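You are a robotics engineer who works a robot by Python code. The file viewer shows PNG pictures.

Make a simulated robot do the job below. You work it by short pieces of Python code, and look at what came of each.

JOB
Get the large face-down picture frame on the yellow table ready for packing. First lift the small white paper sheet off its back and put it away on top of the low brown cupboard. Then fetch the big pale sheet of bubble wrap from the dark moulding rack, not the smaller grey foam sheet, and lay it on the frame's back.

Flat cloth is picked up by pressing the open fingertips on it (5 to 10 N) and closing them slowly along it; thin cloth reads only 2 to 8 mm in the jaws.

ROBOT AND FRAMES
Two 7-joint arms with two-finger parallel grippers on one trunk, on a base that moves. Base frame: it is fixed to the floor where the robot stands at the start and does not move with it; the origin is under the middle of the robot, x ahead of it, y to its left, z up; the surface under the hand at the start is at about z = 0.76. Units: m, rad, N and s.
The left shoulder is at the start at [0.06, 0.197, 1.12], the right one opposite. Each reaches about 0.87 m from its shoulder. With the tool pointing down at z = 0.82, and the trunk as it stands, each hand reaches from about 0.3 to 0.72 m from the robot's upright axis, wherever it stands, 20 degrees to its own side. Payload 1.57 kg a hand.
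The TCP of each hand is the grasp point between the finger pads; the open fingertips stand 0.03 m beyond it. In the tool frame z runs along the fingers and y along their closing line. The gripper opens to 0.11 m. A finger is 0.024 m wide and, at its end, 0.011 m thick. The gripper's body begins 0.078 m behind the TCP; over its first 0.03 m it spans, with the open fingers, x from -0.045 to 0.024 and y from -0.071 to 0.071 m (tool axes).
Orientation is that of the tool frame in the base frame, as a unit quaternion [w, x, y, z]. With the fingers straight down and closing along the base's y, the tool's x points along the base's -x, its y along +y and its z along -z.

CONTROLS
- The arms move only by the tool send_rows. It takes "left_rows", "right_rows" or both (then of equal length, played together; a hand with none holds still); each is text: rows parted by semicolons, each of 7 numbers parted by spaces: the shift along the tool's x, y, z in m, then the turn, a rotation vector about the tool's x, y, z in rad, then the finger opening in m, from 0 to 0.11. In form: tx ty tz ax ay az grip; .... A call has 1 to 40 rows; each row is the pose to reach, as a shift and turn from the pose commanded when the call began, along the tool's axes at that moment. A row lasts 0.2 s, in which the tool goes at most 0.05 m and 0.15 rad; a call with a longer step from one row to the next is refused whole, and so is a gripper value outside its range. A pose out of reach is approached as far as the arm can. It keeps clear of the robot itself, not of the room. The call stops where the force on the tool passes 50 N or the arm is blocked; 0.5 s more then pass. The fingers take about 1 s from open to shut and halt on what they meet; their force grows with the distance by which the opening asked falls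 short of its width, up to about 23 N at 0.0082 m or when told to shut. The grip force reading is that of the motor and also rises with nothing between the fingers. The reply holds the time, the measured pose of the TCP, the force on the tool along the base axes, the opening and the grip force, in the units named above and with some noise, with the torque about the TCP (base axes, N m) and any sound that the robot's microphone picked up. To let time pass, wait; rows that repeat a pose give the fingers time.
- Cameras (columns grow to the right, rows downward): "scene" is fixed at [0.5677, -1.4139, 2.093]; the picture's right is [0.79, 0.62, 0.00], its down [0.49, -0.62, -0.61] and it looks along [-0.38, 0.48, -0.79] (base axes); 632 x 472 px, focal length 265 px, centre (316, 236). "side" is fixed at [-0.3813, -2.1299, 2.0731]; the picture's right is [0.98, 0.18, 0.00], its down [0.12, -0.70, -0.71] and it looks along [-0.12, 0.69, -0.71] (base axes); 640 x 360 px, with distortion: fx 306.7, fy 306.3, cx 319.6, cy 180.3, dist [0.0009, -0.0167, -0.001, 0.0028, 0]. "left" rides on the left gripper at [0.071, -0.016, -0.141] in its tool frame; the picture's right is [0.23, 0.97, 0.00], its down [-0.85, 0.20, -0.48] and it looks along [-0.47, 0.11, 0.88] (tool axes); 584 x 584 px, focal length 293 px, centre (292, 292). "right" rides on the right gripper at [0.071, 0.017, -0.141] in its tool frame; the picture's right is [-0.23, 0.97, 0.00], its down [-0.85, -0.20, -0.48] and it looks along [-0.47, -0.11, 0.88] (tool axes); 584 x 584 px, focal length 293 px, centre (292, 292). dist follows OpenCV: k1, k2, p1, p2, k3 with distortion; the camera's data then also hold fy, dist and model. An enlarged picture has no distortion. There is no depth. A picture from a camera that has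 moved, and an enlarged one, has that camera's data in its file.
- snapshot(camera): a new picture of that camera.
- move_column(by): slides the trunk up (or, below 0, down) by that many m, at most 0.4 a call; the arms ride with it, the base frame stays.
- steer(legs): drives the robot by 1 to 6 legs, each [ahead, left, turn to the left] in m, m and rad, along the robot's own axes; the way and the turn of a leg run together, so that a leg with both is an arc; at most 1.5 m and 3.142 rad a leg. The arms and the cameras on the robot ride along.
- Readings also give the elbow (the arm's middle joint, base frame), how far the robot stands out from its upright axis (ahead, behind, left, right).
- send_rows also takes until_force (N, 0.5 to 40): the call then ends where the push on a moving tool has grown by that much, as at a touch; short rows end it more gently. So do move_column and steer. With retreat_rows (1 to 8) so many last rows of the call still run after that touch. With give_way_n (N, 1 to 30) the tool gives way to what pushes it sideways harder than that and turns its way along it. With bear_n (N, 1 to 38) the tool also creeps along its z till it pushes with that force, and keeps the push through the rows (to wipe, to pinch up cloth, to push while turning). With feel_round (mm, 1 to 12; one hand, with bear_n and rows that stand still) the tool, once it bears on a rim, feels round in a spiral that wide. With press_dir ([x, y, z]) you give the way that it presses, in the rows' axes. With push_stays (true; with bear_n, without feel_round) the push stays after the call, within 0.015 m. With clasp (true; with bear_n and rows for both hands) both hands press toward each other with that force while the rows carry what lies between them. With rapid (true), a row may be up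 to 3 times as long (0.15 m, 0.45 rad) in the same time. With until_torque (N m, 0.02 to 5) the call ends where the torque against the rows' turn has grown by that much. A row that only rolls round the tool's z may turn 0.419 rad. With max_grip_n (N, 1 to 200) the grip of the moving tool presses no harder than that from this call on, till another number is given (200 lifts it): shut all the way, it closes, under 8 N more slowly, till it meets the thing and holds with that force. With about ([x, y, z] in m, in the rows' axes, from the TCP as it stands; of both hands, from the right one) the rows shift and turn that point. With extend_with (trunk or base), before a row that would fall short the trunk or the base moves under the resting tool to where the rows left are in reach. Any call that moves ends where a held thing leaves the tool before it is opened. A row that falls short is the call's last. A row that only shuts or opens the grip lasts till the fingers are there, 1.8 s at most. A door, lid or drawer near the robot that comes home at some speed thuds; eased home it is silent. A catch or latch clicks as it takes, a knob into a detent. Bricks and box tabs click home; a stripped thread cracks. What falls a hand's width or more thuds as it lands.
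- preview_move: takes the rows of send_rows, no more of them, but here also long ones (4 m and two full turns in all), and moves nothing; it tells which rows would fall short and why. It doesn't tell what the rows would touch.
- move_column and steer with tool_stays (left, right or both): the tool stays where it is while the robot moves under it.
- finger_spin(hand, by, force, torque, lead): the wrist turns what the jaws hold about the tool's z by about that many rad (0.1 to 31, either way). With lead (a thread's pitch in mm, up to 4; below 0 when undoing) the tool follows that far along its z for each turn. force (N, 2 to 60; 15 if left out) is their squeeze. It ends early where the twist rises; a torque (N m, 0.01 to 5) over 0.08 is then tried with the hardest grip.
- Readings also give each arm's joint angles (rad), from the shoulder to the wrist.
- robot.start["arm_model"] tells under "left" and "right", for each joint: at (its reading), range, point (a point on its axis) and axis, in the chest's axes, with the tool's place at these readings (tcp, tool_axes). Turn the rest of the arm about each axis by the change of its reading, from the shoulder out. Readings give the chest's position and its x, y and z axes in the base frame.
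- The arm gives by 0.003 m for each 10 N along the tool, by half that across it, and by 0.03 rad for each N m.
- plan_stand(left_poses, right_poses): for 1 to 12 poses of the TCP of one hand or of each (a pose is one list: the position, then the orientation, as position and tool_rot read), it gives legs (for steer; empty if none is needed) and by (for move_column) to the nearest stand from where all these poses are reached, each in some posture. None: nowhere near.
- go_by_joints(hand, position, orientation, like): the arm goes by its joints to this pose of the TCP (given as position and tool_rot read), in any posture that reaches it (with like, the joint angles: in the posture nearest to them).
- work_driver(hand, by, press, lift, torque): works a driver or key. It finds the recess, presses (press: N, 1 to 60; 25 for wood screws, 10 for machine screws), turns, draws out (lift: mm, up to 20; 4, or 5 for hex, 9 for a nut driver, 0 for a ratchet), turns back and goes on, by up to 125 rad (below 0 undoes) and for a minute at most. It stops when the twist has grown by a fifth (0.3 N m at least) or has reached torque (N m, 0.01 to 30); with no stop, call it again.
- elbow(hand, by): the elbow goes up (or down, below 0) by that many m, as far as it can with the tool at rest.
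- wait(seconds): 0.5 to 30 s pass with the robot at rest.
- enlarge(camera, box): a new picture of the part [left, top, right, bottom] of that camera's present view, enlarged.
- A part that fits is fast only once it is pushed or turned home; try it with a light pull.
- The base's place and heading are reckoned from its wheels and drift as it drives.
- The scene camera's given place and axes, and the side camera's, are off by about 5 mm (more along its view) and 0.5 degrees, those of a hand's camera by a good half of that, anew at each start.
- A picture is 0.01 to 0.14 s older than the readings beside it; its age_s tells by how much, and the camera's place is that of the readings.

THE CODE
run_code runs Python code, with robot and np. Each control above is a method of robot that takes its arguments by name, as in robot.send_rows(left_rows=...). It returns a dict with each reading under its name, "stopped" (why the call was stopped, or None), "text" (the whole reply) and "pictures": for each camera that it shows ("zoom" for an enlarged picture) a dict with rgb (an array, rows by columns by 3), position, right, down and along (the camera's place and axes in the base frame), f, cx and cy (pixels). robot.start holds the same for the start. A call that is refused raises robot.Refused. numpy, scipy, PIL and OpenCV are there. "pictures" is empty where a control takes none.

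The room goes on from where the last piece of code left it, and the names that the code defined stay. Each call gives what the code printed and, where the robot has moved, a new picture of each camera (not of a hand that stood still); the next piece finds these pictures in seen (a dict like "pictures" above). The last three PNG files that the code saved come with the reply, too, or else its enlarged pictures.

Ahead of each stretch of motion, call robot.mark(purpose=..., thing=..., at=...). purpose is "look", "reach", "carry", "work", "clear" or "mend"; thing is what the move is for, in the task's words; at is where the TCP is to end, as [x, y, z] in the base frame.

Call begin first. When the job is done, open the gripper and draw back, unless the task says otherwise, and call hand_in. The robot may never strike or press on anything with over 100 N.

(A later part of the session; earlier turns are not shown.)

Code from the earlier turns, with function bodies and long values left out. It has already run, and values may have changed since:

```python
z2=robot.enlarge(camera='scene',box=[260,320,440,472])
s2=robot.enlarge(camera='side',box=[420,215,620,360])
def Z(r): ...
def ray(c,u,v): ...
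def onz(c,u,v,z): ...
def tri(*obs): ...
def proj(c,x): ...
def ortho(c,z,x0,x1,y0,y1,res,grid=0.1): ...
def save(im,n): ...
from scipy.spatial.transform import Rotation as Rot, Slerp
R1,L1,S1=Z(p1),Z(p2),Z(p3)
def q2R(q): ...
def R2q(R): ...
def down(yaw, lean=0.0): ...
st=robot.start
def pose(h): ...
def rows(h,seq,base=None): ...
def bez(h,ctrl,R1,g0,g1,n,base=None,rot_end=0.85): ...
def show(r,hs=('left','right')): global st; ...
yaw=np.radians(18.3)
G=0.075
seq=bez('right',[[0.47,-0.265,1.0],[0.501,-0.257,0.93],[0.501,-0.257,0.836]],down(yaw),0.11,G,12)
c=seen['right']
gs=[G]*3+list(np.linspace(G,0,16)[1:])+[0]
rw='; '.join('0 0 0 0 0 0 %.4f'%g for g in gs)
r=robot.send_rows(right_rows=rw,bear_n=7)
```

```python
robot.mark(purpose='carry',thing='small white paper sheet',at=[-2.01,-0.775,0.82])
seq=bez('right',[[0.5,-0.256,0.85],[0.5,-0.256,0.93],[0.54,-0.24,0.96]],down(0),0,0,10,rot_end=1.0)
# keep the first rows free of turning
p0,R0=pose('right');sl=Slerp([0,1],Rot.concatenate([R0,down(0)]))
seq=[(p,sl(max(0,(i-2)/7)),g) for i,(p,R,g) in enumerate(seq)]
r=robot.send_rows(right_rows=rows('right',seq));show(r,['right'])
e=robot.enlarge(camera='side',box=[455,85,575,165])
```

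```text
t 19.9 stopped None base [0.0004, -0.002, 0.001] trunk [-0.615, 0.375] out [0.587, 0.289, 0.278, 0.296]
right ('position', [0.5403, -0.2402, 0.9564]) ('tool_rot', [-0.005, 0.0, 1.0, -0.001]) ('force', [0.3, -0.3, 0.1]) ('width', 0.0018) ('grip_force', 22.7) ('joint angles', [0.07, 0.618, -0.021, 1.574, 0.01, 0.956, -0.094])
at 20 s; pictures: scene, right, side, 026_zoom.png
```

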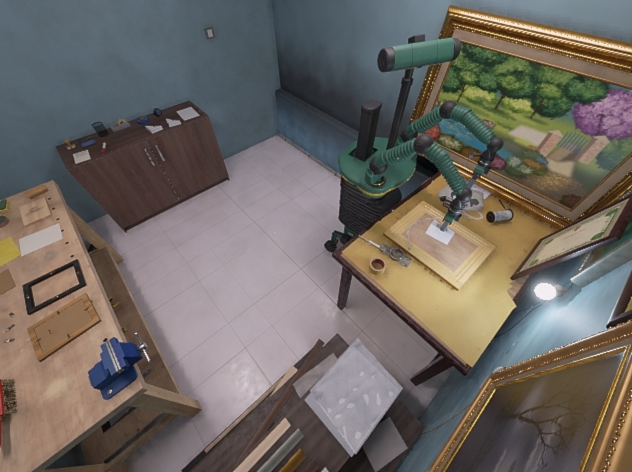

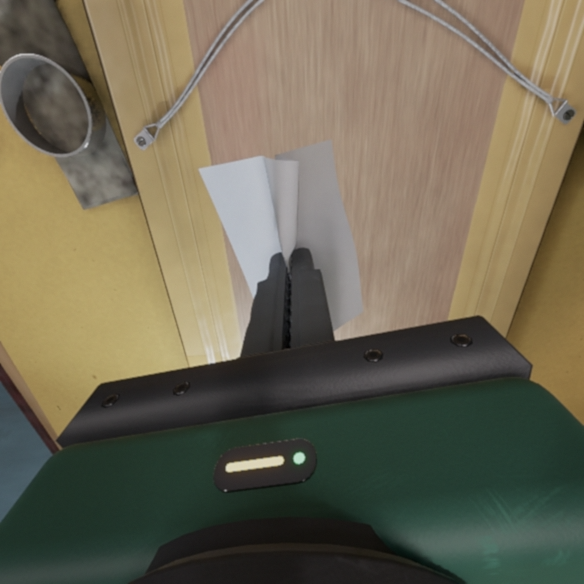

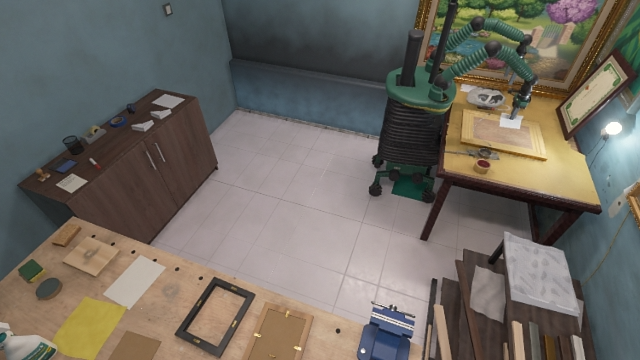

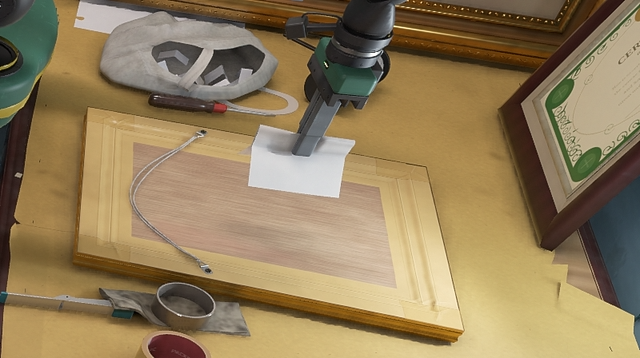

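```python
def Vm(th):
    if abs(th)<1e-6: return np.eye(2)
    return np.array([[np.sin(th),np.cos(th)-1],[1-np.cos(th),np.sin(th)]])/th
def R2(a): return np.array([[np.cos(a),-np.sin(a)],[np.sin(a),np.cos(a)]])
def wrap(a): return (a+np.pi)%(2*np.pi)-np.pi
def leg(b0,b1,th=None):
    th=wrap(b1[2]-b0[2]) if th is None else th
    d=R2(-b0[2])@(np.array(b1[:2])-np.array(b0[:2]))
    a=np.linalg.solve(Vm(th),d);return [float(a[0]),float(a[1]),float(th)]
def after(b0,l):
    return [*(np.array(b0[:2])+R2(b0[2])@Vm(l[2])@np.array(l[:2])),b0[2]+l[2]]
AR=np.radians(-11.3)
def uv(p): return R2(-AR)@np.array(p[:2])
def xy(u,v): return R2(AR)@np.array([u,v])
def basep(): return st['robot x, y, heading']
l1=[-0.52,-0.5,-1.0]
exp=after(basep(),l1)
r=robot.steer(legs=[l1]);show(r,['right']);print('expected',exp)
if r['stopped'] is None and np.linalg.norm(np.array(exp[:2])-basep()[:2])<0.06:
    tu,tv=uv([-2.01,-0.775])
    mid=[*xy(tu+0.72,-1.27),AR-np.pi]
    ls=[leg(basep(),mid),[0.15,0,0]]
    print(tu,tv,mid,ls)
    r=robot.steer(legs=ls);show(r)
```

```text
t 24.3 stopped None base [-0.671, -0.1794, -1.016] trunk [-0.615, 0.375] out [0.587, 0.322, 0.295, 0.308]
right ('position', [-0.5904, -0.767, 0.9573]) ('tool_rot', [-0.003, 0.485, 0.875, 0.001]) ('force', [-0.6, 0.1, 0.3]) ('width', 0.0018) ('grip_force', 21.9) ('joint angles', [0.072, 0.618, -0.021, 1.573, 0.01, 0.955, -0.096])
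expected [np.float64(-0.6668317327980113), np.float64(-0.18436001425697318), -0.999]
-1.8191772018907406 -1.1538281103010857 [np.float64(-1.3267208797023076), np.float64(-1.0300010818044285), np.float64(-3.3388148590651525)] [[1.3580139902391586, -0.06813003711325609, -2.3228148590651525], [0.15, 0, 0]]
t 32.5 stopped None base [-1.4883, -0.9826, 2.894] trunk [-0.615, 0.375] out [0.589, 0.323, 0.292, 0.304]
left ('position', [-2.0282, -0.9123, 1.0728]) ('tool_rot', [0.001, 0.993, -0.121, 0.002]) ('force', [0.1, -1.0, -0.2]) ('width', 0.1098) ('grip_force', 0.1) ('joint angles', [-0.253, 0.538, 0.038, 1.307, -0.021, 1.297, 0.291])
right ('position', [-1.958, -0.622, 0.9548]) ('tool_rot', [-0.001, 0.993, -0.12, 0.005]) ('force', [-0.9, 0.3, -0.5]) ('width', 0.0018) ('grip_force', 22.8) ('joint angles', [0.07, 0.62, -0.021, 1.573, 0.01, 0.955, -0.096])
at 33 s; pictures: scene, right, left, side
```

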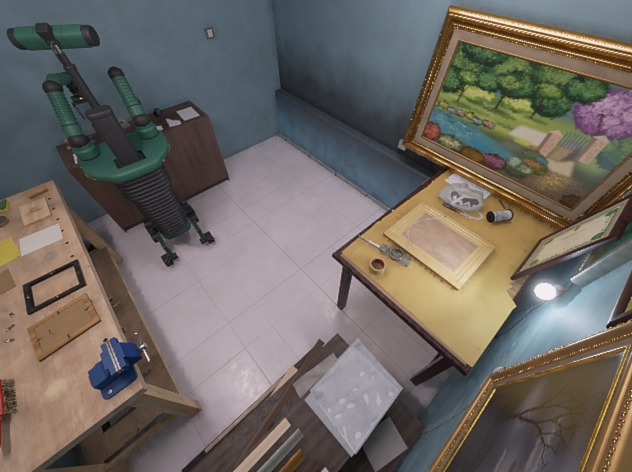

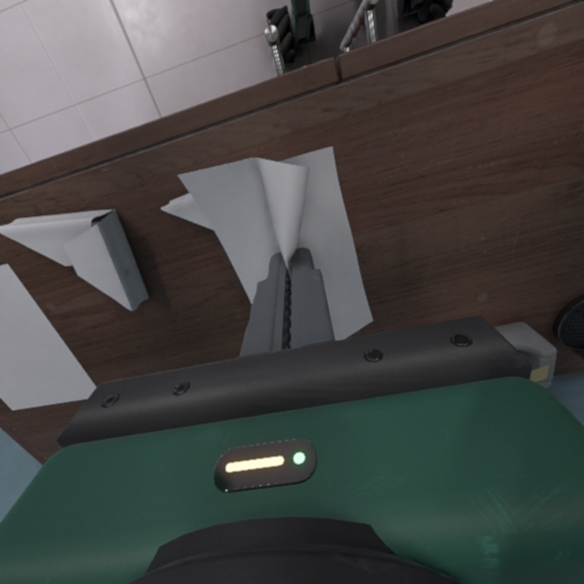

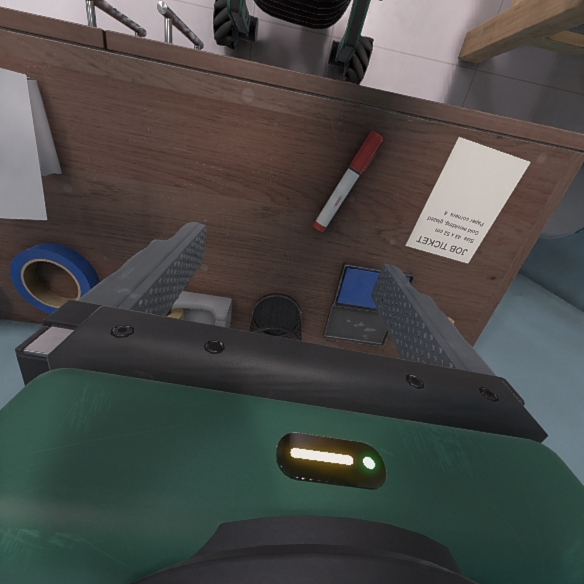

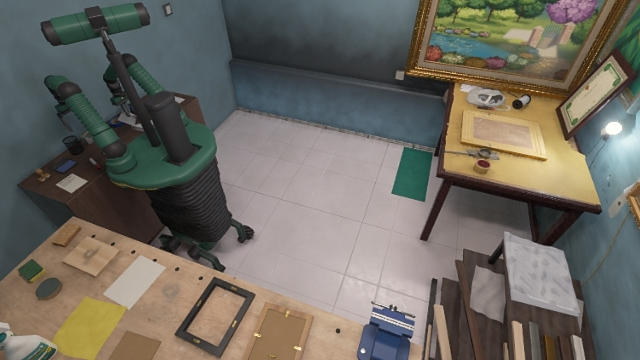

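```python
cl,cr=seen['left'],seen['right']
print(tri((cl,104,30),(cr,335,57)),tri((cl,105,49),(cr,340,82)))
save(np.hstack([ortho(cl,0.78,-2.35,-1.75,-1.25,-0.35,0.0012,0.05),ortho(cr,0.78,-2.35,-1.75,-1.25,-0.35,0.0012,0.05)]),'m.png')
e=robot.enlarge(camera='side',box=[90,70,200,150]);save(Z(e)['rgb'],'e.png')
```

```text
(array([-1.8562, -0.7105,  0.8002]), [0.0023, 0.0023]) (array([-1.8731, -0.7074,  0.8026]), [0.0027, 0.0027])
at 33 s; pictures: m.png, e.png
```

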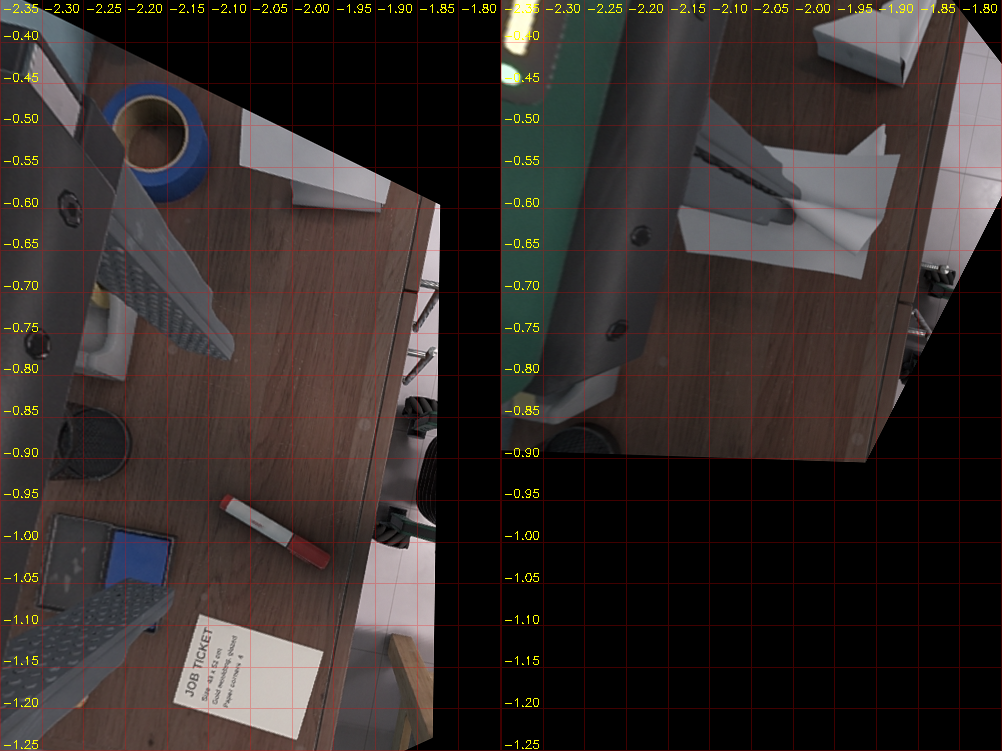

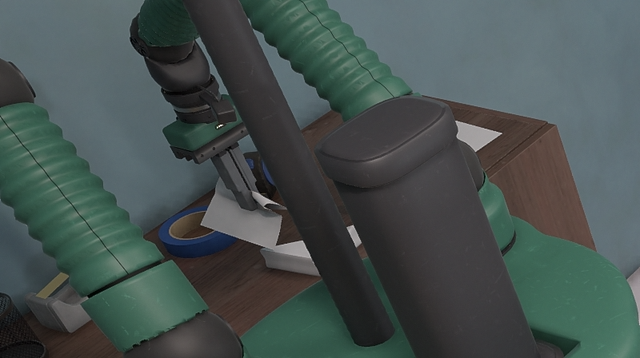

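```python
T=[-1.995,-0.753]
robot.mark(purpose='carry',thing='small white paper sheet',at=[*T,0.83])
seq=bez('right',[[-1.985,-0.72,0.955],[*T,0.93],[*T,0.852]],down(np.radians(168.5)),0,0,10)
rw=rows('right',seq)
pv=robot.preview_move(right_rows=rw)['text'];print(pv)
if 'every row' in pv:
    r=robot.send_rows(right_rows=rw);show(r,['right'])
    c2=robot.snapshot(camera='right')['pictures']['right'];save(c2['rgb'],'a.png')
    if r['stopped'] is None:
        rw='; '.join('0 0 %.4f 0 0 0 0'%(0.003*i) for i in range(1,17))
        r=robot.send_rows(right_rows=rw,until_force=2.5);show(r,['right'])
```

```text
every row is in reach
t 35.1 stopped None base [-1.4882, -0.9825, 2.894] trunk [-0.615, 0.375] out [0.595, 0.323, 0.292, 0.304]
right ('position', [-1.9938, -0.7544, 0.8542]) ('tool_rot', [0.0, 0.995, -0.102, -0.002]) ('force', [-0.4, -0.3, -0.4]) ('width', 0.0018) ('grip_force', 22.3) ('joint angles', [-0.187, 0.841, 0.009, 1.552, -0.01, 0.745, 0.162])
t 37.5 stopped stopped in row 9 (right hand): the force on the tool changed by as much as was asked; the commanded pose now lies on the row's line, as far along as the tool got base [-1.4882, -0.9826, 2.894] trunk [-0.615, 0.375] out [0.596, 0.323, 0.292, 0.304]
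right ('position', [-1.9934, -0.7524, 0.8316]) ('tool_rot', [0.0, 0.995, -0.102, -0.001]) ('force', [-0.1, -1.1, 0.9]) ('width', 0.0018) ('grip_force', 22.6) ('joint angles', [-0.187, 0.89, 0.009, 1.541, -0.01, 0.707, 0.161])
at 37 s; pictures: scene, right, side, a.png
```

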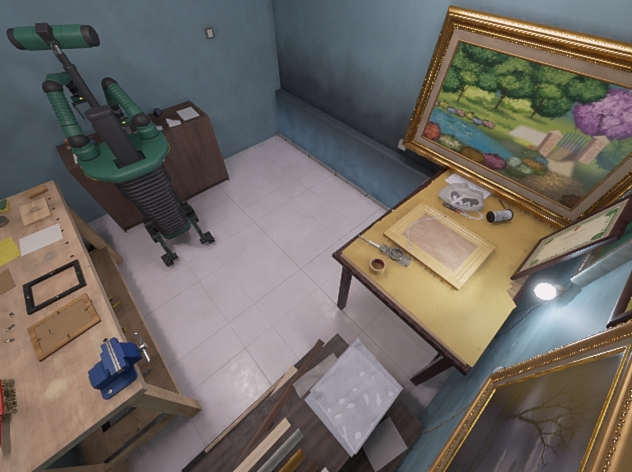

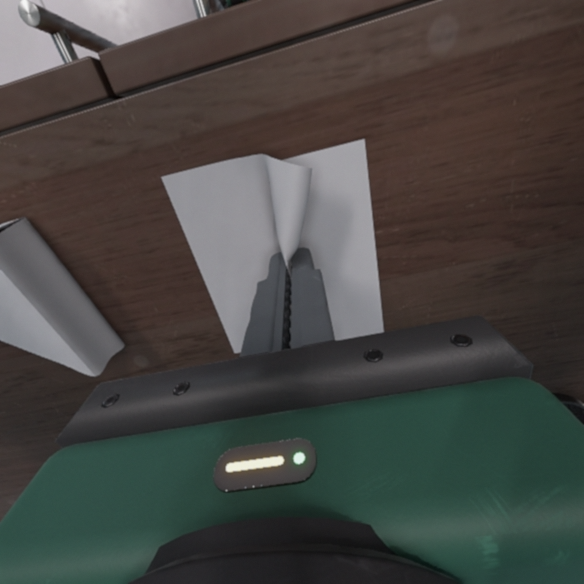

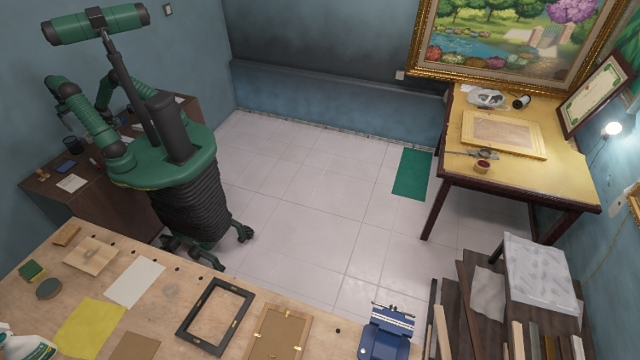

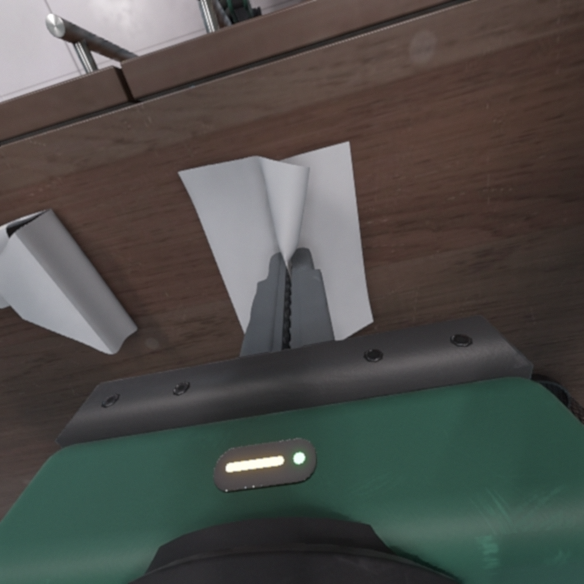

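```python
def rb(a,l,z):
    b=basep();return np.array([*(np.array(b[:2])+R2(b[2])@np.array([a,l])),z])
end=rb(0.53,-0.16,0.97)
robot.mark(purpose='clear',thing='small white paper sheet',at=end.tolist())
p0,R0=pose('right')
seq=[(p0+[0,0,0.0005*i],R0,g) for i,g in enumerate([0.015,0.03,0.045,0.06,0.075])]
pb=seq[-1][0]
seq+=bez('right',[pb+[0,0,0.03],pb+[0,0,0.1],end],down(basep()[2]),0.075,0.075,8,base=(pb,R0))
r=robot.send_rows(right_rows=rows('right',seq));show(r,['right'])
```

```text
t 41.5 stopped None base [-1.4882, -0.9825, 2.894] trunk [-0.615, 0.375] out [0.587, 0.323, 0.292, 0.304]
right ('position', [-1.9613, -0.6993, 0.9688]) ('tool_rot', [-0.001, 0.993, -0.12, -0.001]) ('force', [0.0, -0.2, 0.6]) ('width', 0.0746) ('grip_force', 0.0) ('joint angles', [-0.08, 0.555, -0.007, 1.635, 0.002, 0.946, 0.07])
at 42 s; pictures: scene, right, side
```

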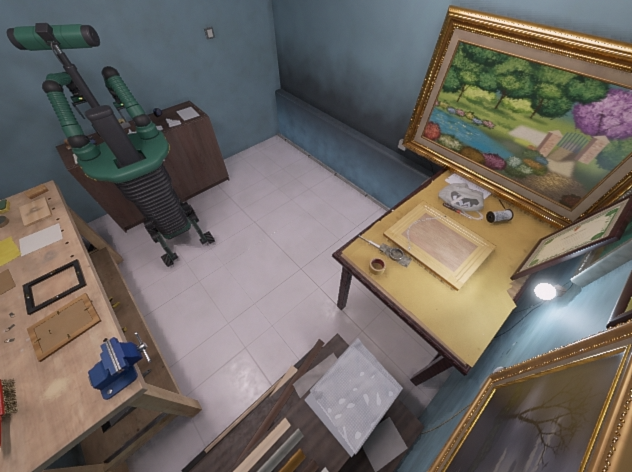

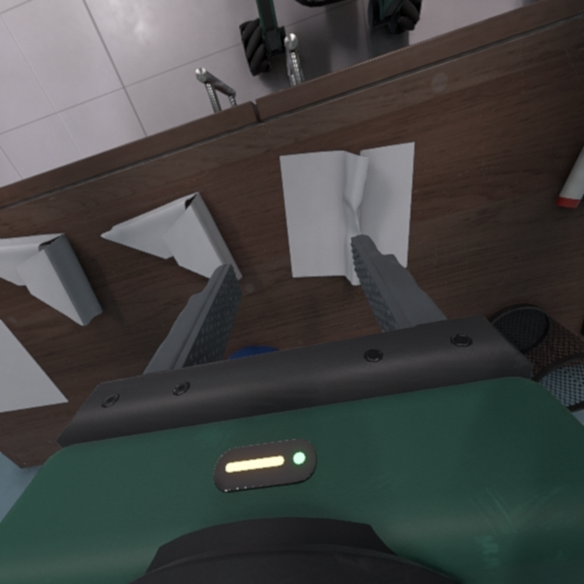

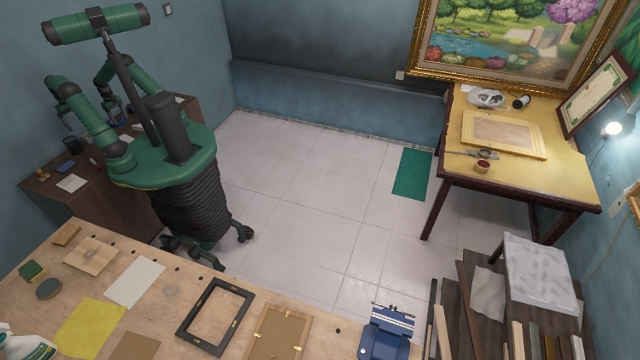

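```python
e1=robot.enlarge(camera='right',box=[260,120,440,300])
e2=robot.enlarge(camera='left',box=[60,50,280,270])
e3=robot.enlarge(camera='side',box=[70,100,170,165])
```

```text
at 42 s; pictures: 039_zoom.png, 040_zoom.png, 041_zoom.png
```

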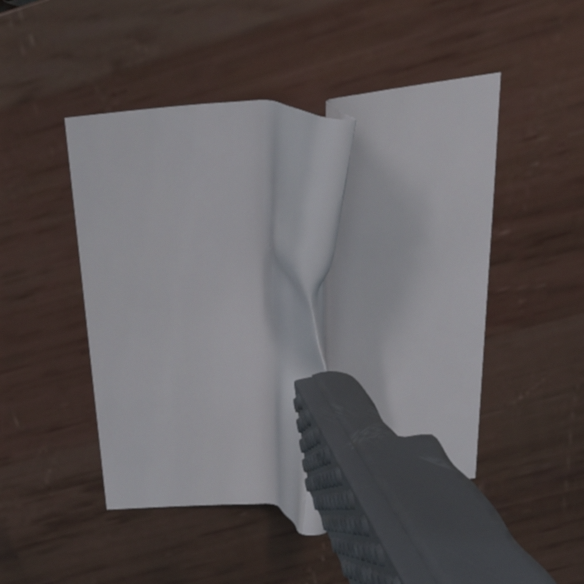

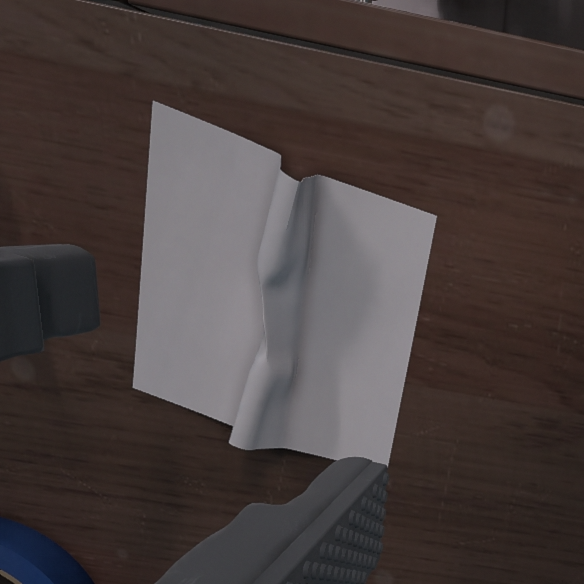

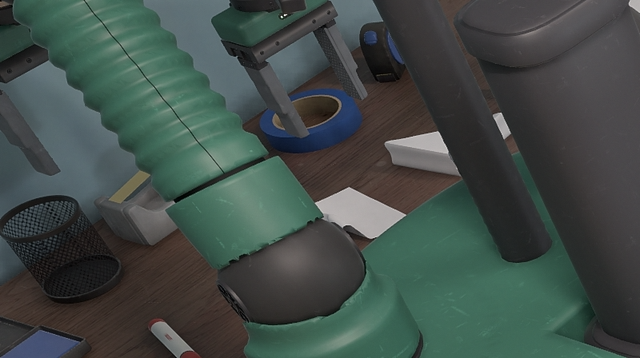

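```python
E1,E2=Z(e1),Z(e2)
for a,b in [((65,118),(153,101)),((500,72),(437,216)),((106,509),(133,387)),((476,478),(388,466)),((345,118),(308,177)),((308,534),(236,447))]:
    print(tri((E1,*a),(E2,*b)))
save(np.hstack([ortho(Z(z2),0.6,0.3,0.9,-1.5,-0.8,0.0012,0.05),ortho(Z(s2),0.6,0.3,0.9,-1.5,-0.8,0.0012,0.05)]),'m.png')
A,B=Z(z2),Z(s2)
print('mid shelf corner',tri((A,278,40),(B,177,80)))
print('mid shelf far corner',tri((A,546,335),(B,458,158)))
print('brown stick end',tri((A,221,58),(B,156,107)))
print('pale stick end',tri((A,136,140),(B,107,213)))
print('thin stick end',tri((A,103,180),(B,94,261)))
print('bar end',onz(B,103,151,0.04),onz(B,103,151,0.1),onz(B,127,149,0.1),onz(B,127,149,0.15))
print('foam',tri((A,265,102),(B,206,119)))
f1=robot.enlarge(camera='side',box=[400,235,520,360])
f2=robot.enlarge(camera='scene',box=[180,340,330,472])
save(Z(f1)['rgb'],'f1.png');save(Z(f2)['rgb'],'f2.png')
```

```text
(array([-1.908 , -0.7127,  0.8071]), [0.0022, 0.0022])
(array([-1.9538, -0.8295,  0.8039]), [0.0025, 0.0025])
(array([-2.0262, -0.6664,  0.8072]), [0.0015, 0.0015])
(array([-2.0714, -0.7876,  0.8064]), [0.0043, 0.0043])
(array([-1.9396, -0.7814,  0.8308]), [0.0036, 0.0036])
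(array([-2.0493, -0.727 ,  0.8396]), [0.0015, 0.0015])
mid shelf corner (array([ 0.3423, -0.9002,  0.3592]), [0.0012, 0.0012])
mid shelf far corner (array([ 0.9824, -1.0262,  0.3799]), [0.0026, 0.0026])
brown stick end (array([ 0.2725, -1.0031,  0.369 ]), [0.0024, 0.0024])
pale stick end (array([ 0.1928, -1.1993,  0.1333]), [0.0025, 0.0025])
thin stick end (array([ 0.1729, -1.2967,  0.0482]), [0.0022, 0.0022])
bar end [ 0.2228 -0.963   0.04  ] [ 0.205  -0.9975  0.1   ] [ 0.2739 -0.9789  0.1   ] [ 0.2573 -1.0081  0.15  ]
foam (array([ 0.3931, -1.0177,  0.3722]), [0.0015, 0.0015])
at 42 s; pictures: m.png, f1.png, f2.png
```

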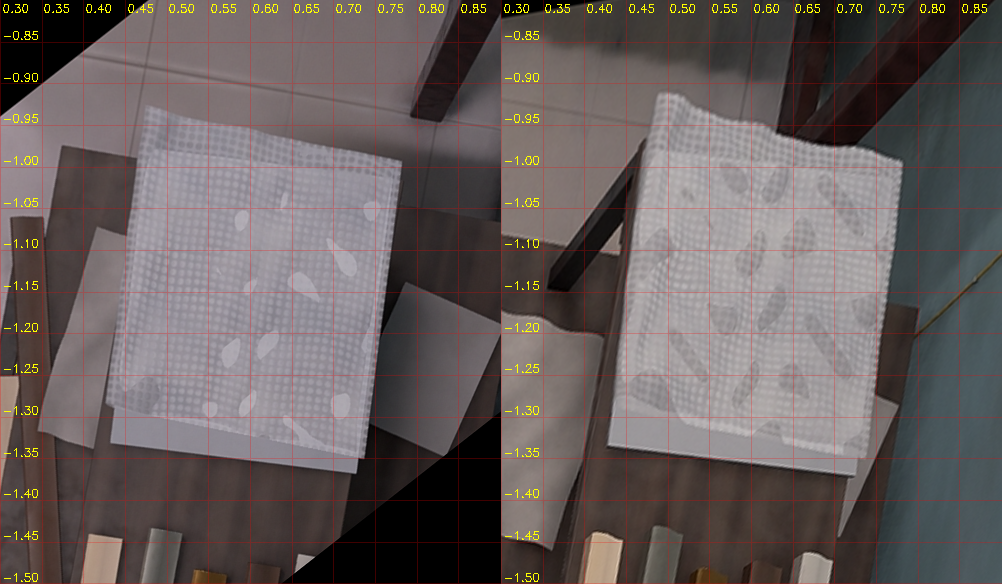

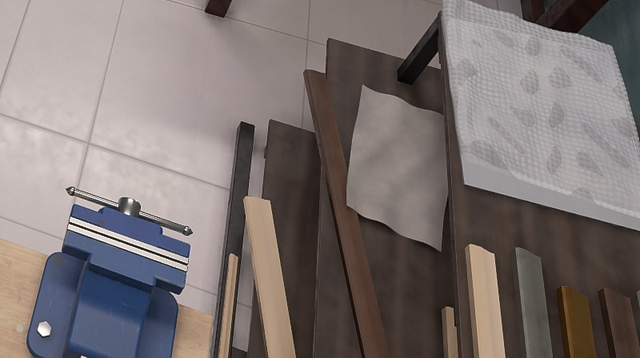

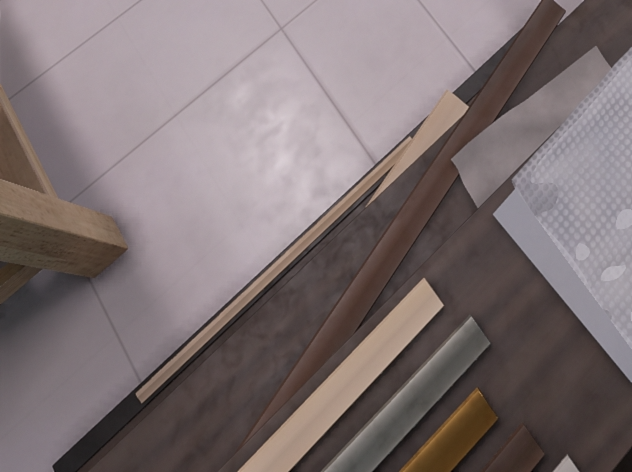

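```python
robot.mark(purpose='reach',thing='big pale sheet of bubble wrap',at=[0.51,-1.12,0.63])
b0=basep()
m1=[*xy(-0.72,-1.2),AR+np.pi/2]
m2=[*xy(-0.14,-1.08),AR+0.04]
ls=[leg(b0,m1),leg(m1,m2)];print(ls)
r=robot.steer(legs=ls);show(r);print(uv(basep()))
```

```text
[[-0.3716886147752631, -0.479053215487258, -1.5204258786804628], [0.5395281134777231, -0.3702052508104563, -1.5307963267948965]]
t 49.6 stopped None base [-0.348, -1.035, -0.164] trunk [-0.615, 0.375] out [0.586, 0.331, 0.305, 0.307]
left ('position', [0.1932, -1.0616, 1.0751]) ('tool_rot', [0.0, 0.083, 0.997, 0.0]) ('force', [-0.1, -0.3, 0.3]) ('width', 0.1098) ('grip_force', 0.1) ('joint angles', [-0.253, 0.536, 0.038, 1.309, -0.021, 1.297, 0.291])
right ('position', [0.1431, -1.281, 0.9699]) ('tool_rot', [0.0, 0.081, 0.997, -0.002]) ('force', [-0.5, -0.6, -0.2]) ('width', 0.0746) ('grip_force', 0.1) ('joint angles', [-0.082, 0.555, -0.009, 1.635, 0.002, 0.949, 0.072])
[-0.1384 -1.0831]
at 50 s; pictures: scene, right, left, side
```

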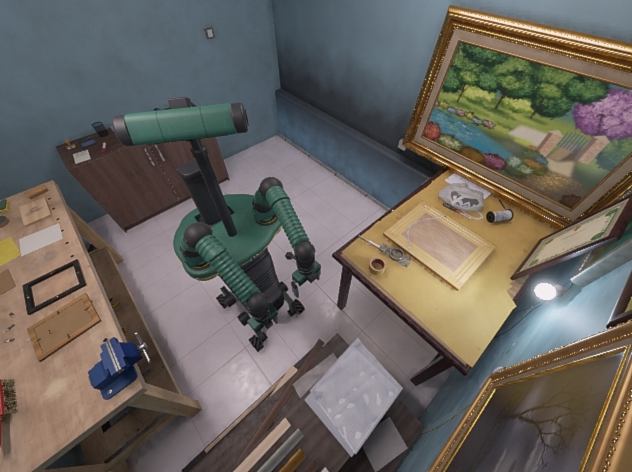

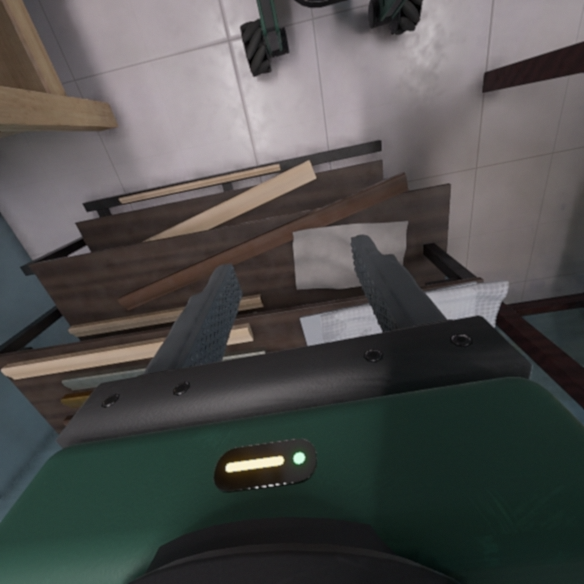

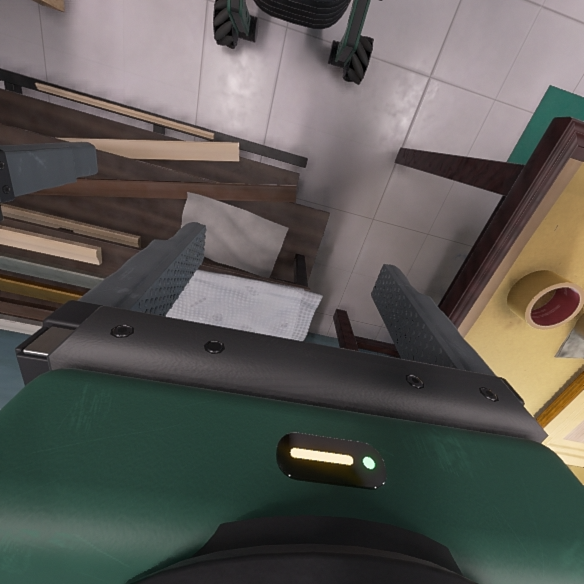

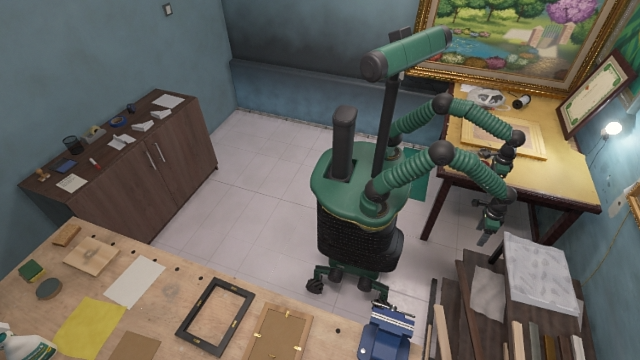

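```python
cl,cr=seen['left'],seen['right']
def T2(n,a,b,c1=None,c2=None):
    x,e=tri((c1 or cl,*a),(c2 or cr,*b));print(n,x,e,'uv',uv(x));return x
T2('bar end',(308,158),(381,141))
T2('leg',(394,162),(483,92))
T2('pale stick',(239,143),(311,161))
T2('brown stick',(298,185),(405,173))
T2('mid shelf',(329,212),(450,183))
T2('wrap corner',(322,295),(509,282))
T2('wheelL',(358,83),(410,31))
T2('wheelR',(228,47),(261,76))
print('table corner',uv(onz(cl,556,117,0.76)))
g1=robot.enlarge(camera='left',box=[160,200,340,380])
g2=robot.enlarge(camera='right',box=[290,190,520,420])
g3=robot.enlarge(camera='scene',box=[295,375,375,435])
```

```text
bar end [ 0.2007 -1.0044  0.0696] [0.0052, 0.0052] uv [ 0.3936 -0.9456]
leg [ 0.1923 -0.6927  0.0632] [0.0037, 0.0037] uv [ 0.3243 -0.6416]
pale stick [ 0.1627 -1.2317  0.1725] [0.0027, 0.0027] uv [ 0.4009 -1.1759]
brown stick [ 0.2488 -1.0422  0.3776] [0.0051, 0.0051] uv [ 0.4482 -0.9732]
mid shelf [ 0.3147 -0.9477  0.3732] [0.0032, 0.0032] uv [ 0.4943 -0.8677]
wrap corner [ 0.4487 -0.976   0.6253] [0.0046, 0.0046] uv [ 0.6312 -0.8692]
wheelL [-0.03   -0.8623  0.0604] [0.0046, 0.0046] uv [ 0.1395 -0.8515]
wheelR [-0.1015 -1.2846  0.0239] [0.0038, 0.0038] uv [ 0.1522 -1.2796]
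table corner [ 0.2175 -0.685 ]
at 50 s; pictures: 046_zoom.png, 047_zoom.png, 048_zoom.png
```

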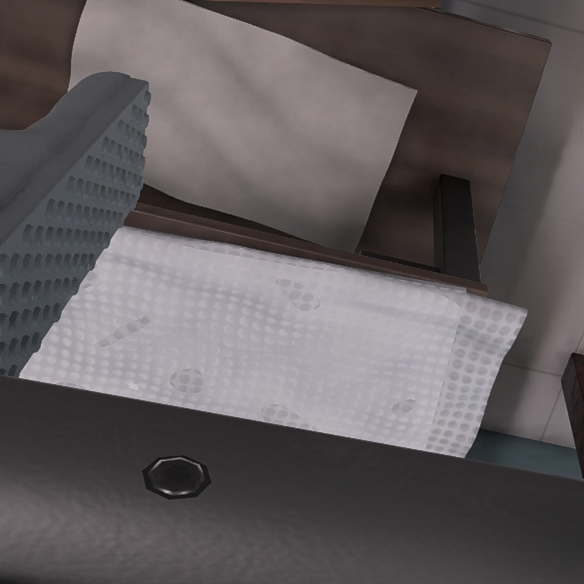

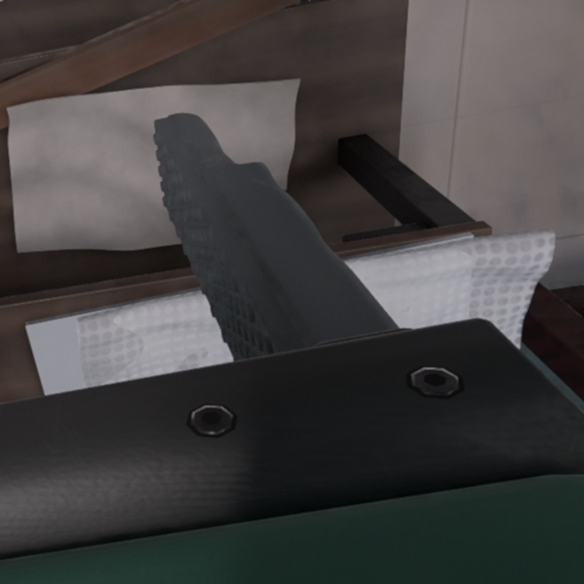

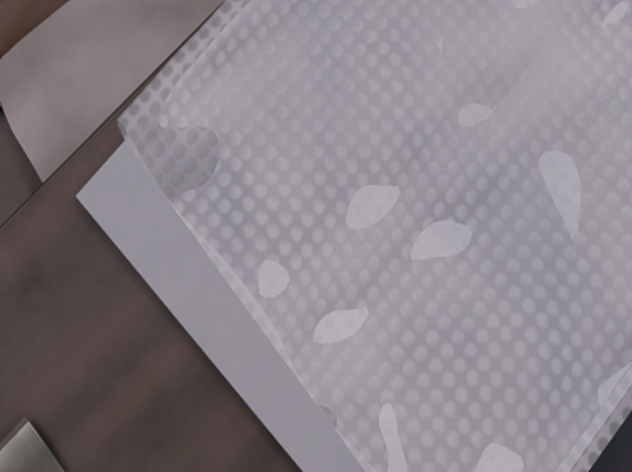

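```python
for z in (0.04,0.06):
    print([uv(onz(cr,*p,z)) for p in [(381,141),(83,203),(230,171)]],[uv(onz(cl,*p,z)) for p in [(308,158),(0,68)]])
G1,G2=Z(g1),Z(g2)
T2('wrap corner',(528,310),(555,233),G1,G2)
T2('shelf corner',(487,293),(492,227),G1,G2)
T2('board corner',(467,292),(472,234),G1,G2)
print(uv(onz(G2,76,316,0.615)),uv(onz(G2,26,325,0.595)))
# reach test in the robot's own frame (trunk 0.17 lower = target 0.17 higher)
for a in (0.64,0.655,0.665,0.675):
    for dz in (0.17,0.22):
        print(a,dz,robot.preview_move(left_rows=rows('left',[(rb(a,0.12,0.625+dz),down(basep()[2]-np.pi/2),0.07)]))['text'])
```

```text
[array([ 0.401 , -0.9386]), array([ 0.392 , -1.9943]), array([ 0.3924, -1.4462])] [array([ 0.39  , -0.9431]), array([ 0.3948, -1.978 ])]
[array([ 0.3995, -0.9437]), array([ 0.3907, -1.9796]), array([ 0.391 , -1.4419])] [array([ 0.3889, -0.9444]), array([ 0.3936, -1.9617])]
wrap corner [ 0.4534 -0.973   0.6186] [0.0043, 0.0043] uv [ 0.6353 -0.8653]
shelf corner [ 0.4576 -0.9994  0.5846] [0.0023, 0.0023] uv [ 0.6446 -0.8904]
board corner [ 0.4577 -1.0146  0.5849] [0.0024, 0.0024] uv [ 0.6476 -0.9052]
[ 0.6464 -1.2225] [ 0.6603 -1.2649]
0.64 0.17 every row is in reach
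0.64 0.22 every row is in reach
0.655 0.17 every row is in reach
0.655 0.22 every row is in reach
0.665 0.17 every row is in reach
0.665 0.22 every row is in reach
0.675 0.17 every row is in reach
0.675 0.22 every row is in reach
at 50 s; pictures: scene, side
```

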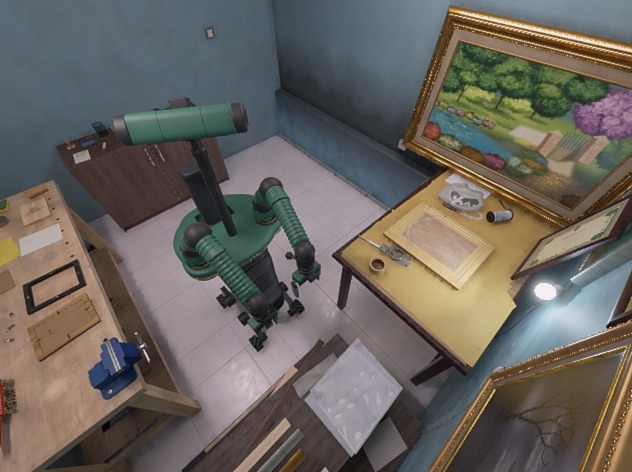

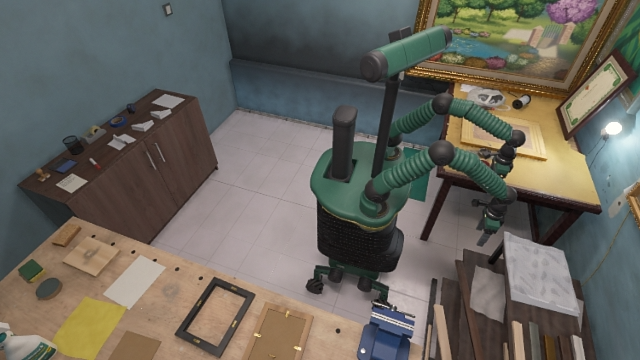

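```python
robot.mark(purpose='reach',thing='big pale sheet of bubble wrap',at=[*xy(0.712,-1.042),0.622])
l=leg(basep(),[*xy(0.058,-1.17),AR]);print(l)
r=robot.steer(legs=[l]);show(r);print(uv(basep()))
if r['stopped'] is None:
    h1=robot.snapshot(camera='left')['pictures']['left'];h2=robot.snapshot(camera='right')['pictures']['right']
    r=robot.move_column(by=-0.18);show(r)
```

```text
[0.19498849043947686, -0.09012982484824349, -0.03322220547535926]
t 51.9 stopped None base [-0.1705, -1.1582, -0.203] trunk [-0.615, 0.375] out [0.586, 0.333, 0.294, 0.303]
left ('position', [0.3669, -1.2053, 1.0742]) ('tool_rot', [-0.001, 0.099, 0.995, 0.001]) ('force', [-0.1, -0.6, -0.2]) ('width', 0.1098) ('grip_force', 0.0) ('joint angles', [-0.253, 0.538, 0.038, 1.307, -0.021, 1.297, 0.291])
right ('position', [0.3123, -1.4241, 0.9687]) ('tool_rot', [0.0, 0.098, 0.995, -0.002]) ('force', [-1.1, -0.3, -0.2]) ('width', 0.0746) ('grip_force', 0.2) ('joint angles', [-0.08, 0.557, -0.009, 1.635, 0.002, 0.949, 0.072])
[ 0.0598 -1.1692]
t 54.6 stopped None base [-0.1705, -1.158, -0.203] trunk [-0.435, 0.555] out [0.586, 0.333, 0.294, 0.303]
left ('position', [0.3683, -1.2053, 0.8957]) ('tool_rot', [-0.001, 0.099, 0.995, 0.001]) ('force', [0.4, -0.4, 0.7]) ('width', 0.1098) ('grip_force', 0.0) ('joint angles', [-0.253, 0.538, 0.038, 1.302, -0.021, 1.3, 0.291])
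right ('position', [0.3123, -1.4229, 0.7899]) ('tool_rot', [0.0, 0.098, 0.995, -0.002]) ('force', [-0.4, -0.5, 0.1]) ('width', 0.0746) ('grip_force', 0.3) ('joint angles', [-0.077, 0.555, -0.003, 1.634, -0.002, 0.951, 0.075])
at 55 s; pictures: scene, right, left, side
```

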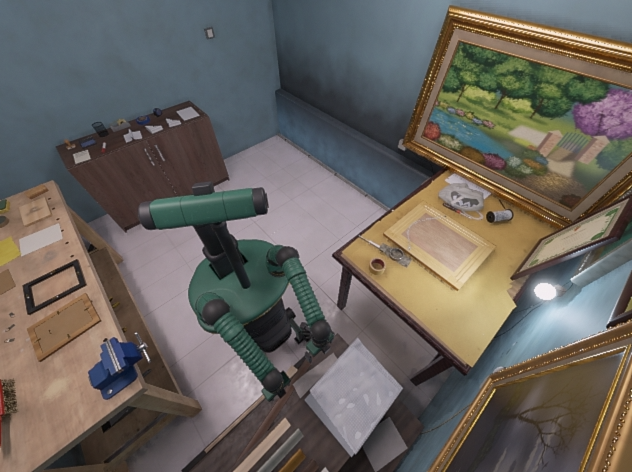

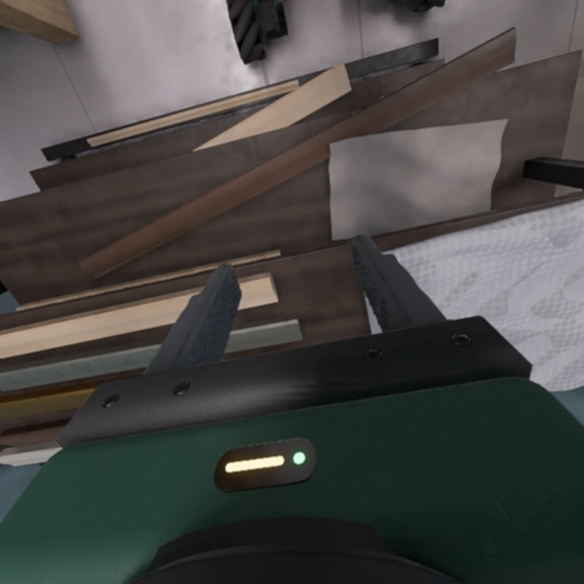

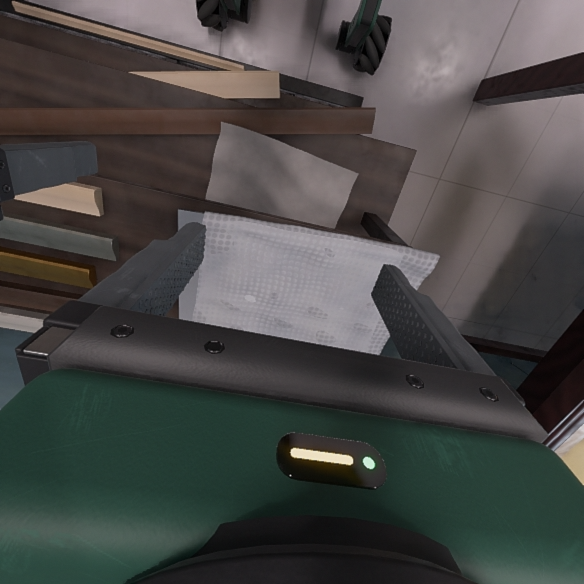

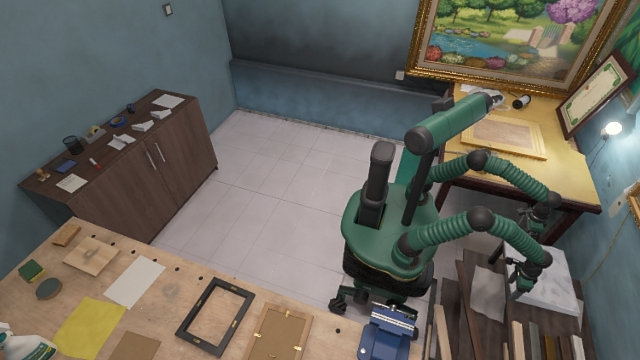

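```python
cl,cr=seen['left'],seen['right']
k1=Z(robot.enlarge(camera='left',box=[165,130,455,420]))
save(k1['rgb'],'k1.png')
save(np.hstack([ortho(c,0.605,0.33,0.68,-1.45,-0.92,0.001,0.05) for c in (k1,cr,h2)]),'m.png')
save(np.hstack([h1['rgb'],h2['rgb']]),'h.png')
```

```text
at 55 s; pictures: k1.png, m.png, h.png
```

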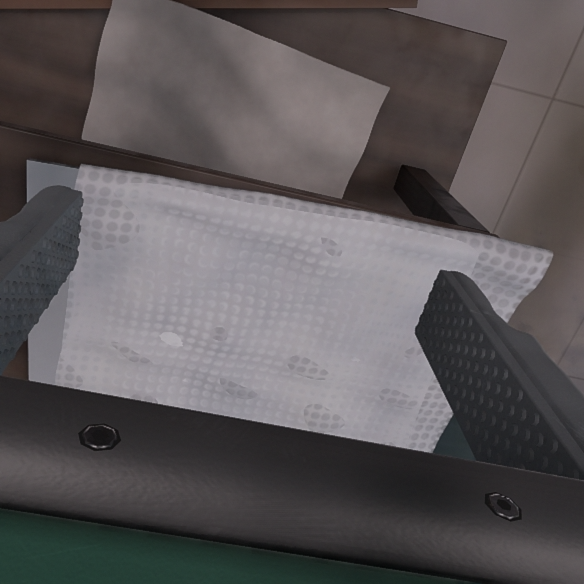

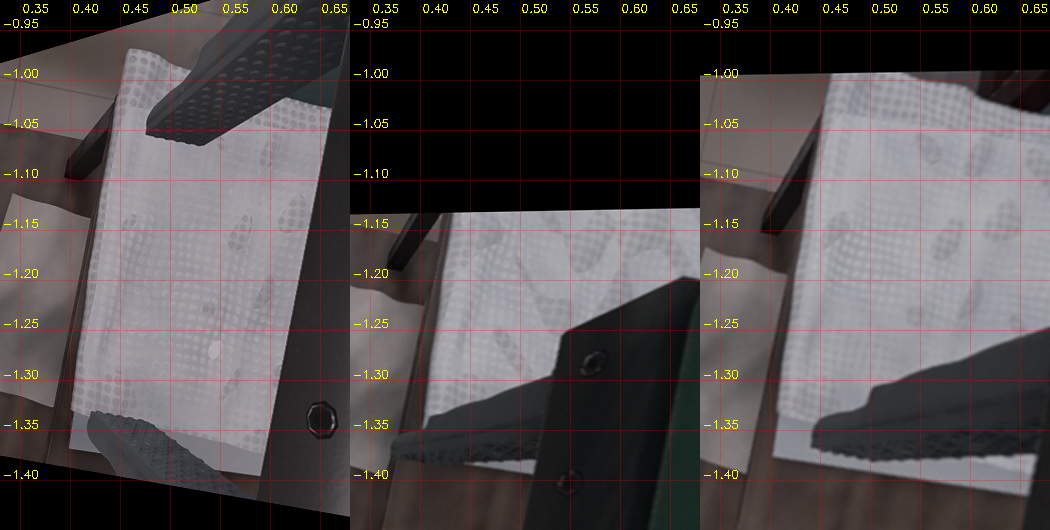

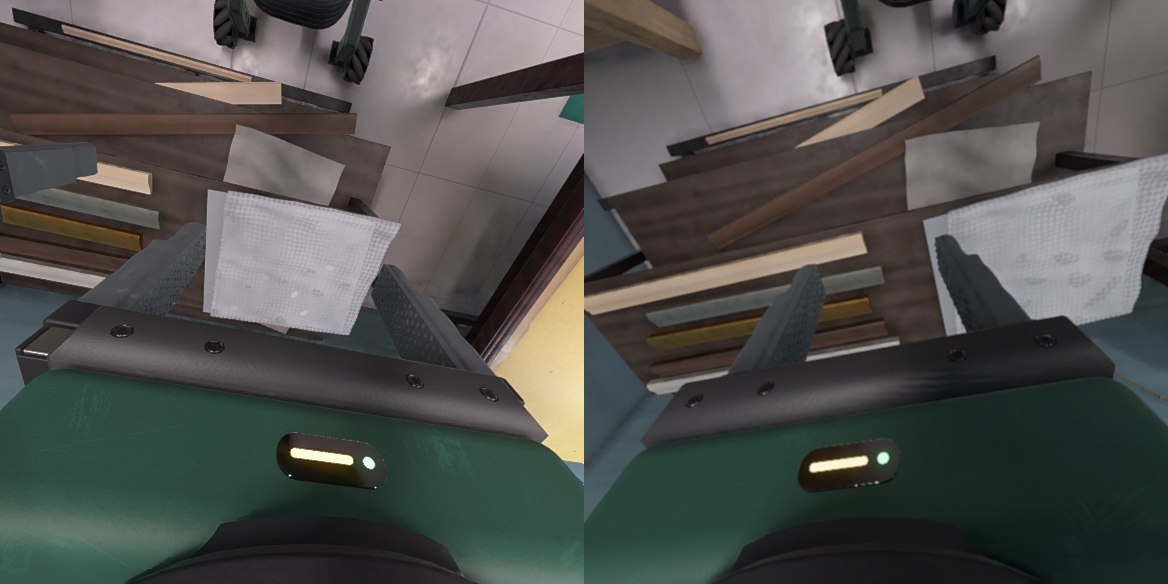

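```python
T2('board corner',(27,160),(923-584,220),k1,h2)
T2('wrap corner',(81,164),(947-584,209),k1,h2)
GP=[0.496,-1.162];YW=np.radians(-98.3)
robot.mark(purpose='reach',thing='big pale sheet of bubble wrap',at=[*GP,0.622])
seq=bez('left',[[0.47,-1.17,0.85],[*GP,0.76],[*GP,0.655]],down(YW),0.11,G,16,rot_end=0.9)
rw=rows('left',seq)
pv=robot.preview_move(left_rows=rw)['text'];print(pv)
if 'every row' in pv:
    r=robot.send_rows(left_rows=rw);show(r,['left'])
```

```text
board corner [ 0.4047 -1.3747  0.5878] [0.002, 0.002] uv [ 0.6662 -1.2688]
wrap corner [ 0.4022 -1.3311  0.5985] [0.0004, 0.0004] uv [ 0.6552 -1.2265]
every row is in reach
t 58.9 stopped None base [-0.1705, -1.158, -0.203] trunk [-0.435, 0.555] out [0.714, 0.332, 0.294, 0.303]
left ('position', [0.4959, -1.1633, 0.6543]) ('tool_rot', [0.0, 0.756, 0.655, -0.002]) ('force', [-0.1, -0.5, 0.7]) ('width', 0.0748) ('grip_force', 0.0) ('joint angles', [-0.016, 1.257, 0.264, 0.787, -0.276, 1.122, -1.293])
at 59 s; pictures: scene, left, side
```

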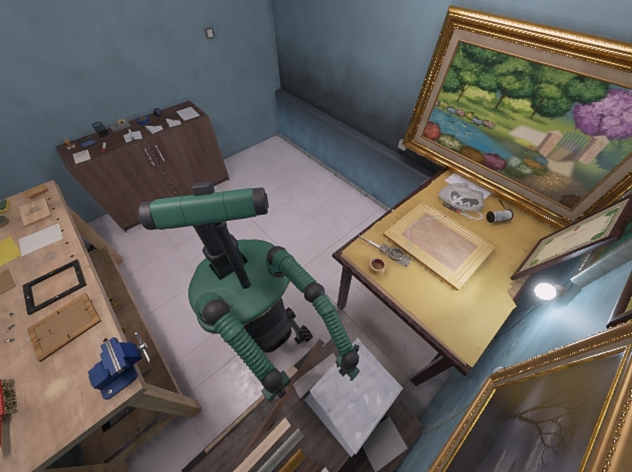

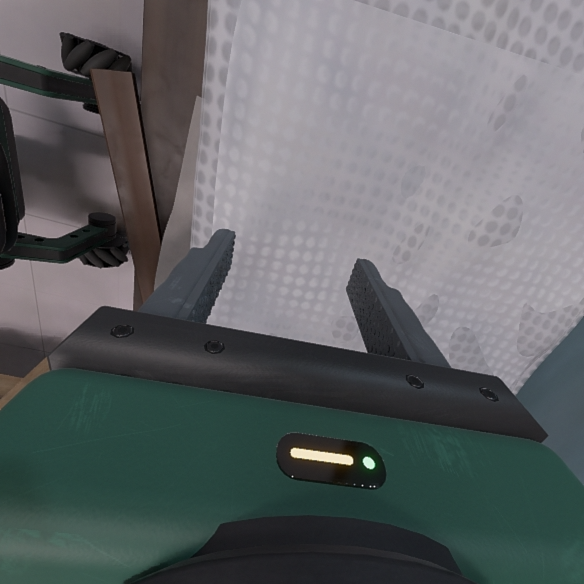

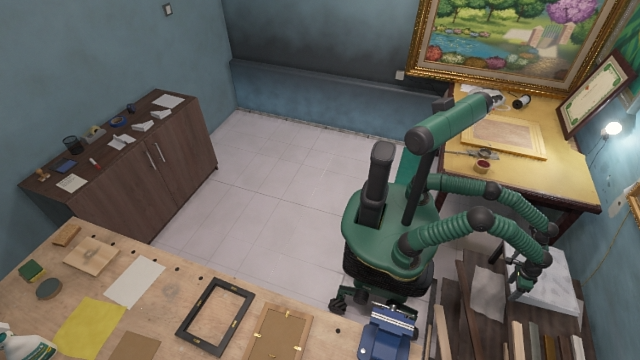

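```python
rw='; '.join('0 0 %.4f 0 0 0 %.3f'%(0.0035*i,G) for i in range(1,16))
r=robot.send_rows(left_rows=rw,until_force=3);show(r,['left']);print(r['left_moment'])
```

```text
t 61.3 stopped stopped in row 10 (left hand): the force on the tool changed by as much as was asked; the commanded pose now lies on the row's line, as far along as the tool got base [-0.1706, -1.158, -0.203] trunk [-0.436, 0.554] out [0.714, 0.332, 0.294, 0.303]
left ('position', [0.4944, -1.1632, 0.6287]) ('tool_rot', [0.0, 0.756, 0.655, -0.002]) ('force', [0.3, 0.5, 1.5]) ('width', 0.0749) ('grip_force', 0.0) ('joint angles', [-0.021, 1.312, 0.258, 0.764, -0.279, 1.089, -1.295])
[0.01, 0.0, 0.0]
at 61 s; pictures: scene, left, side
```

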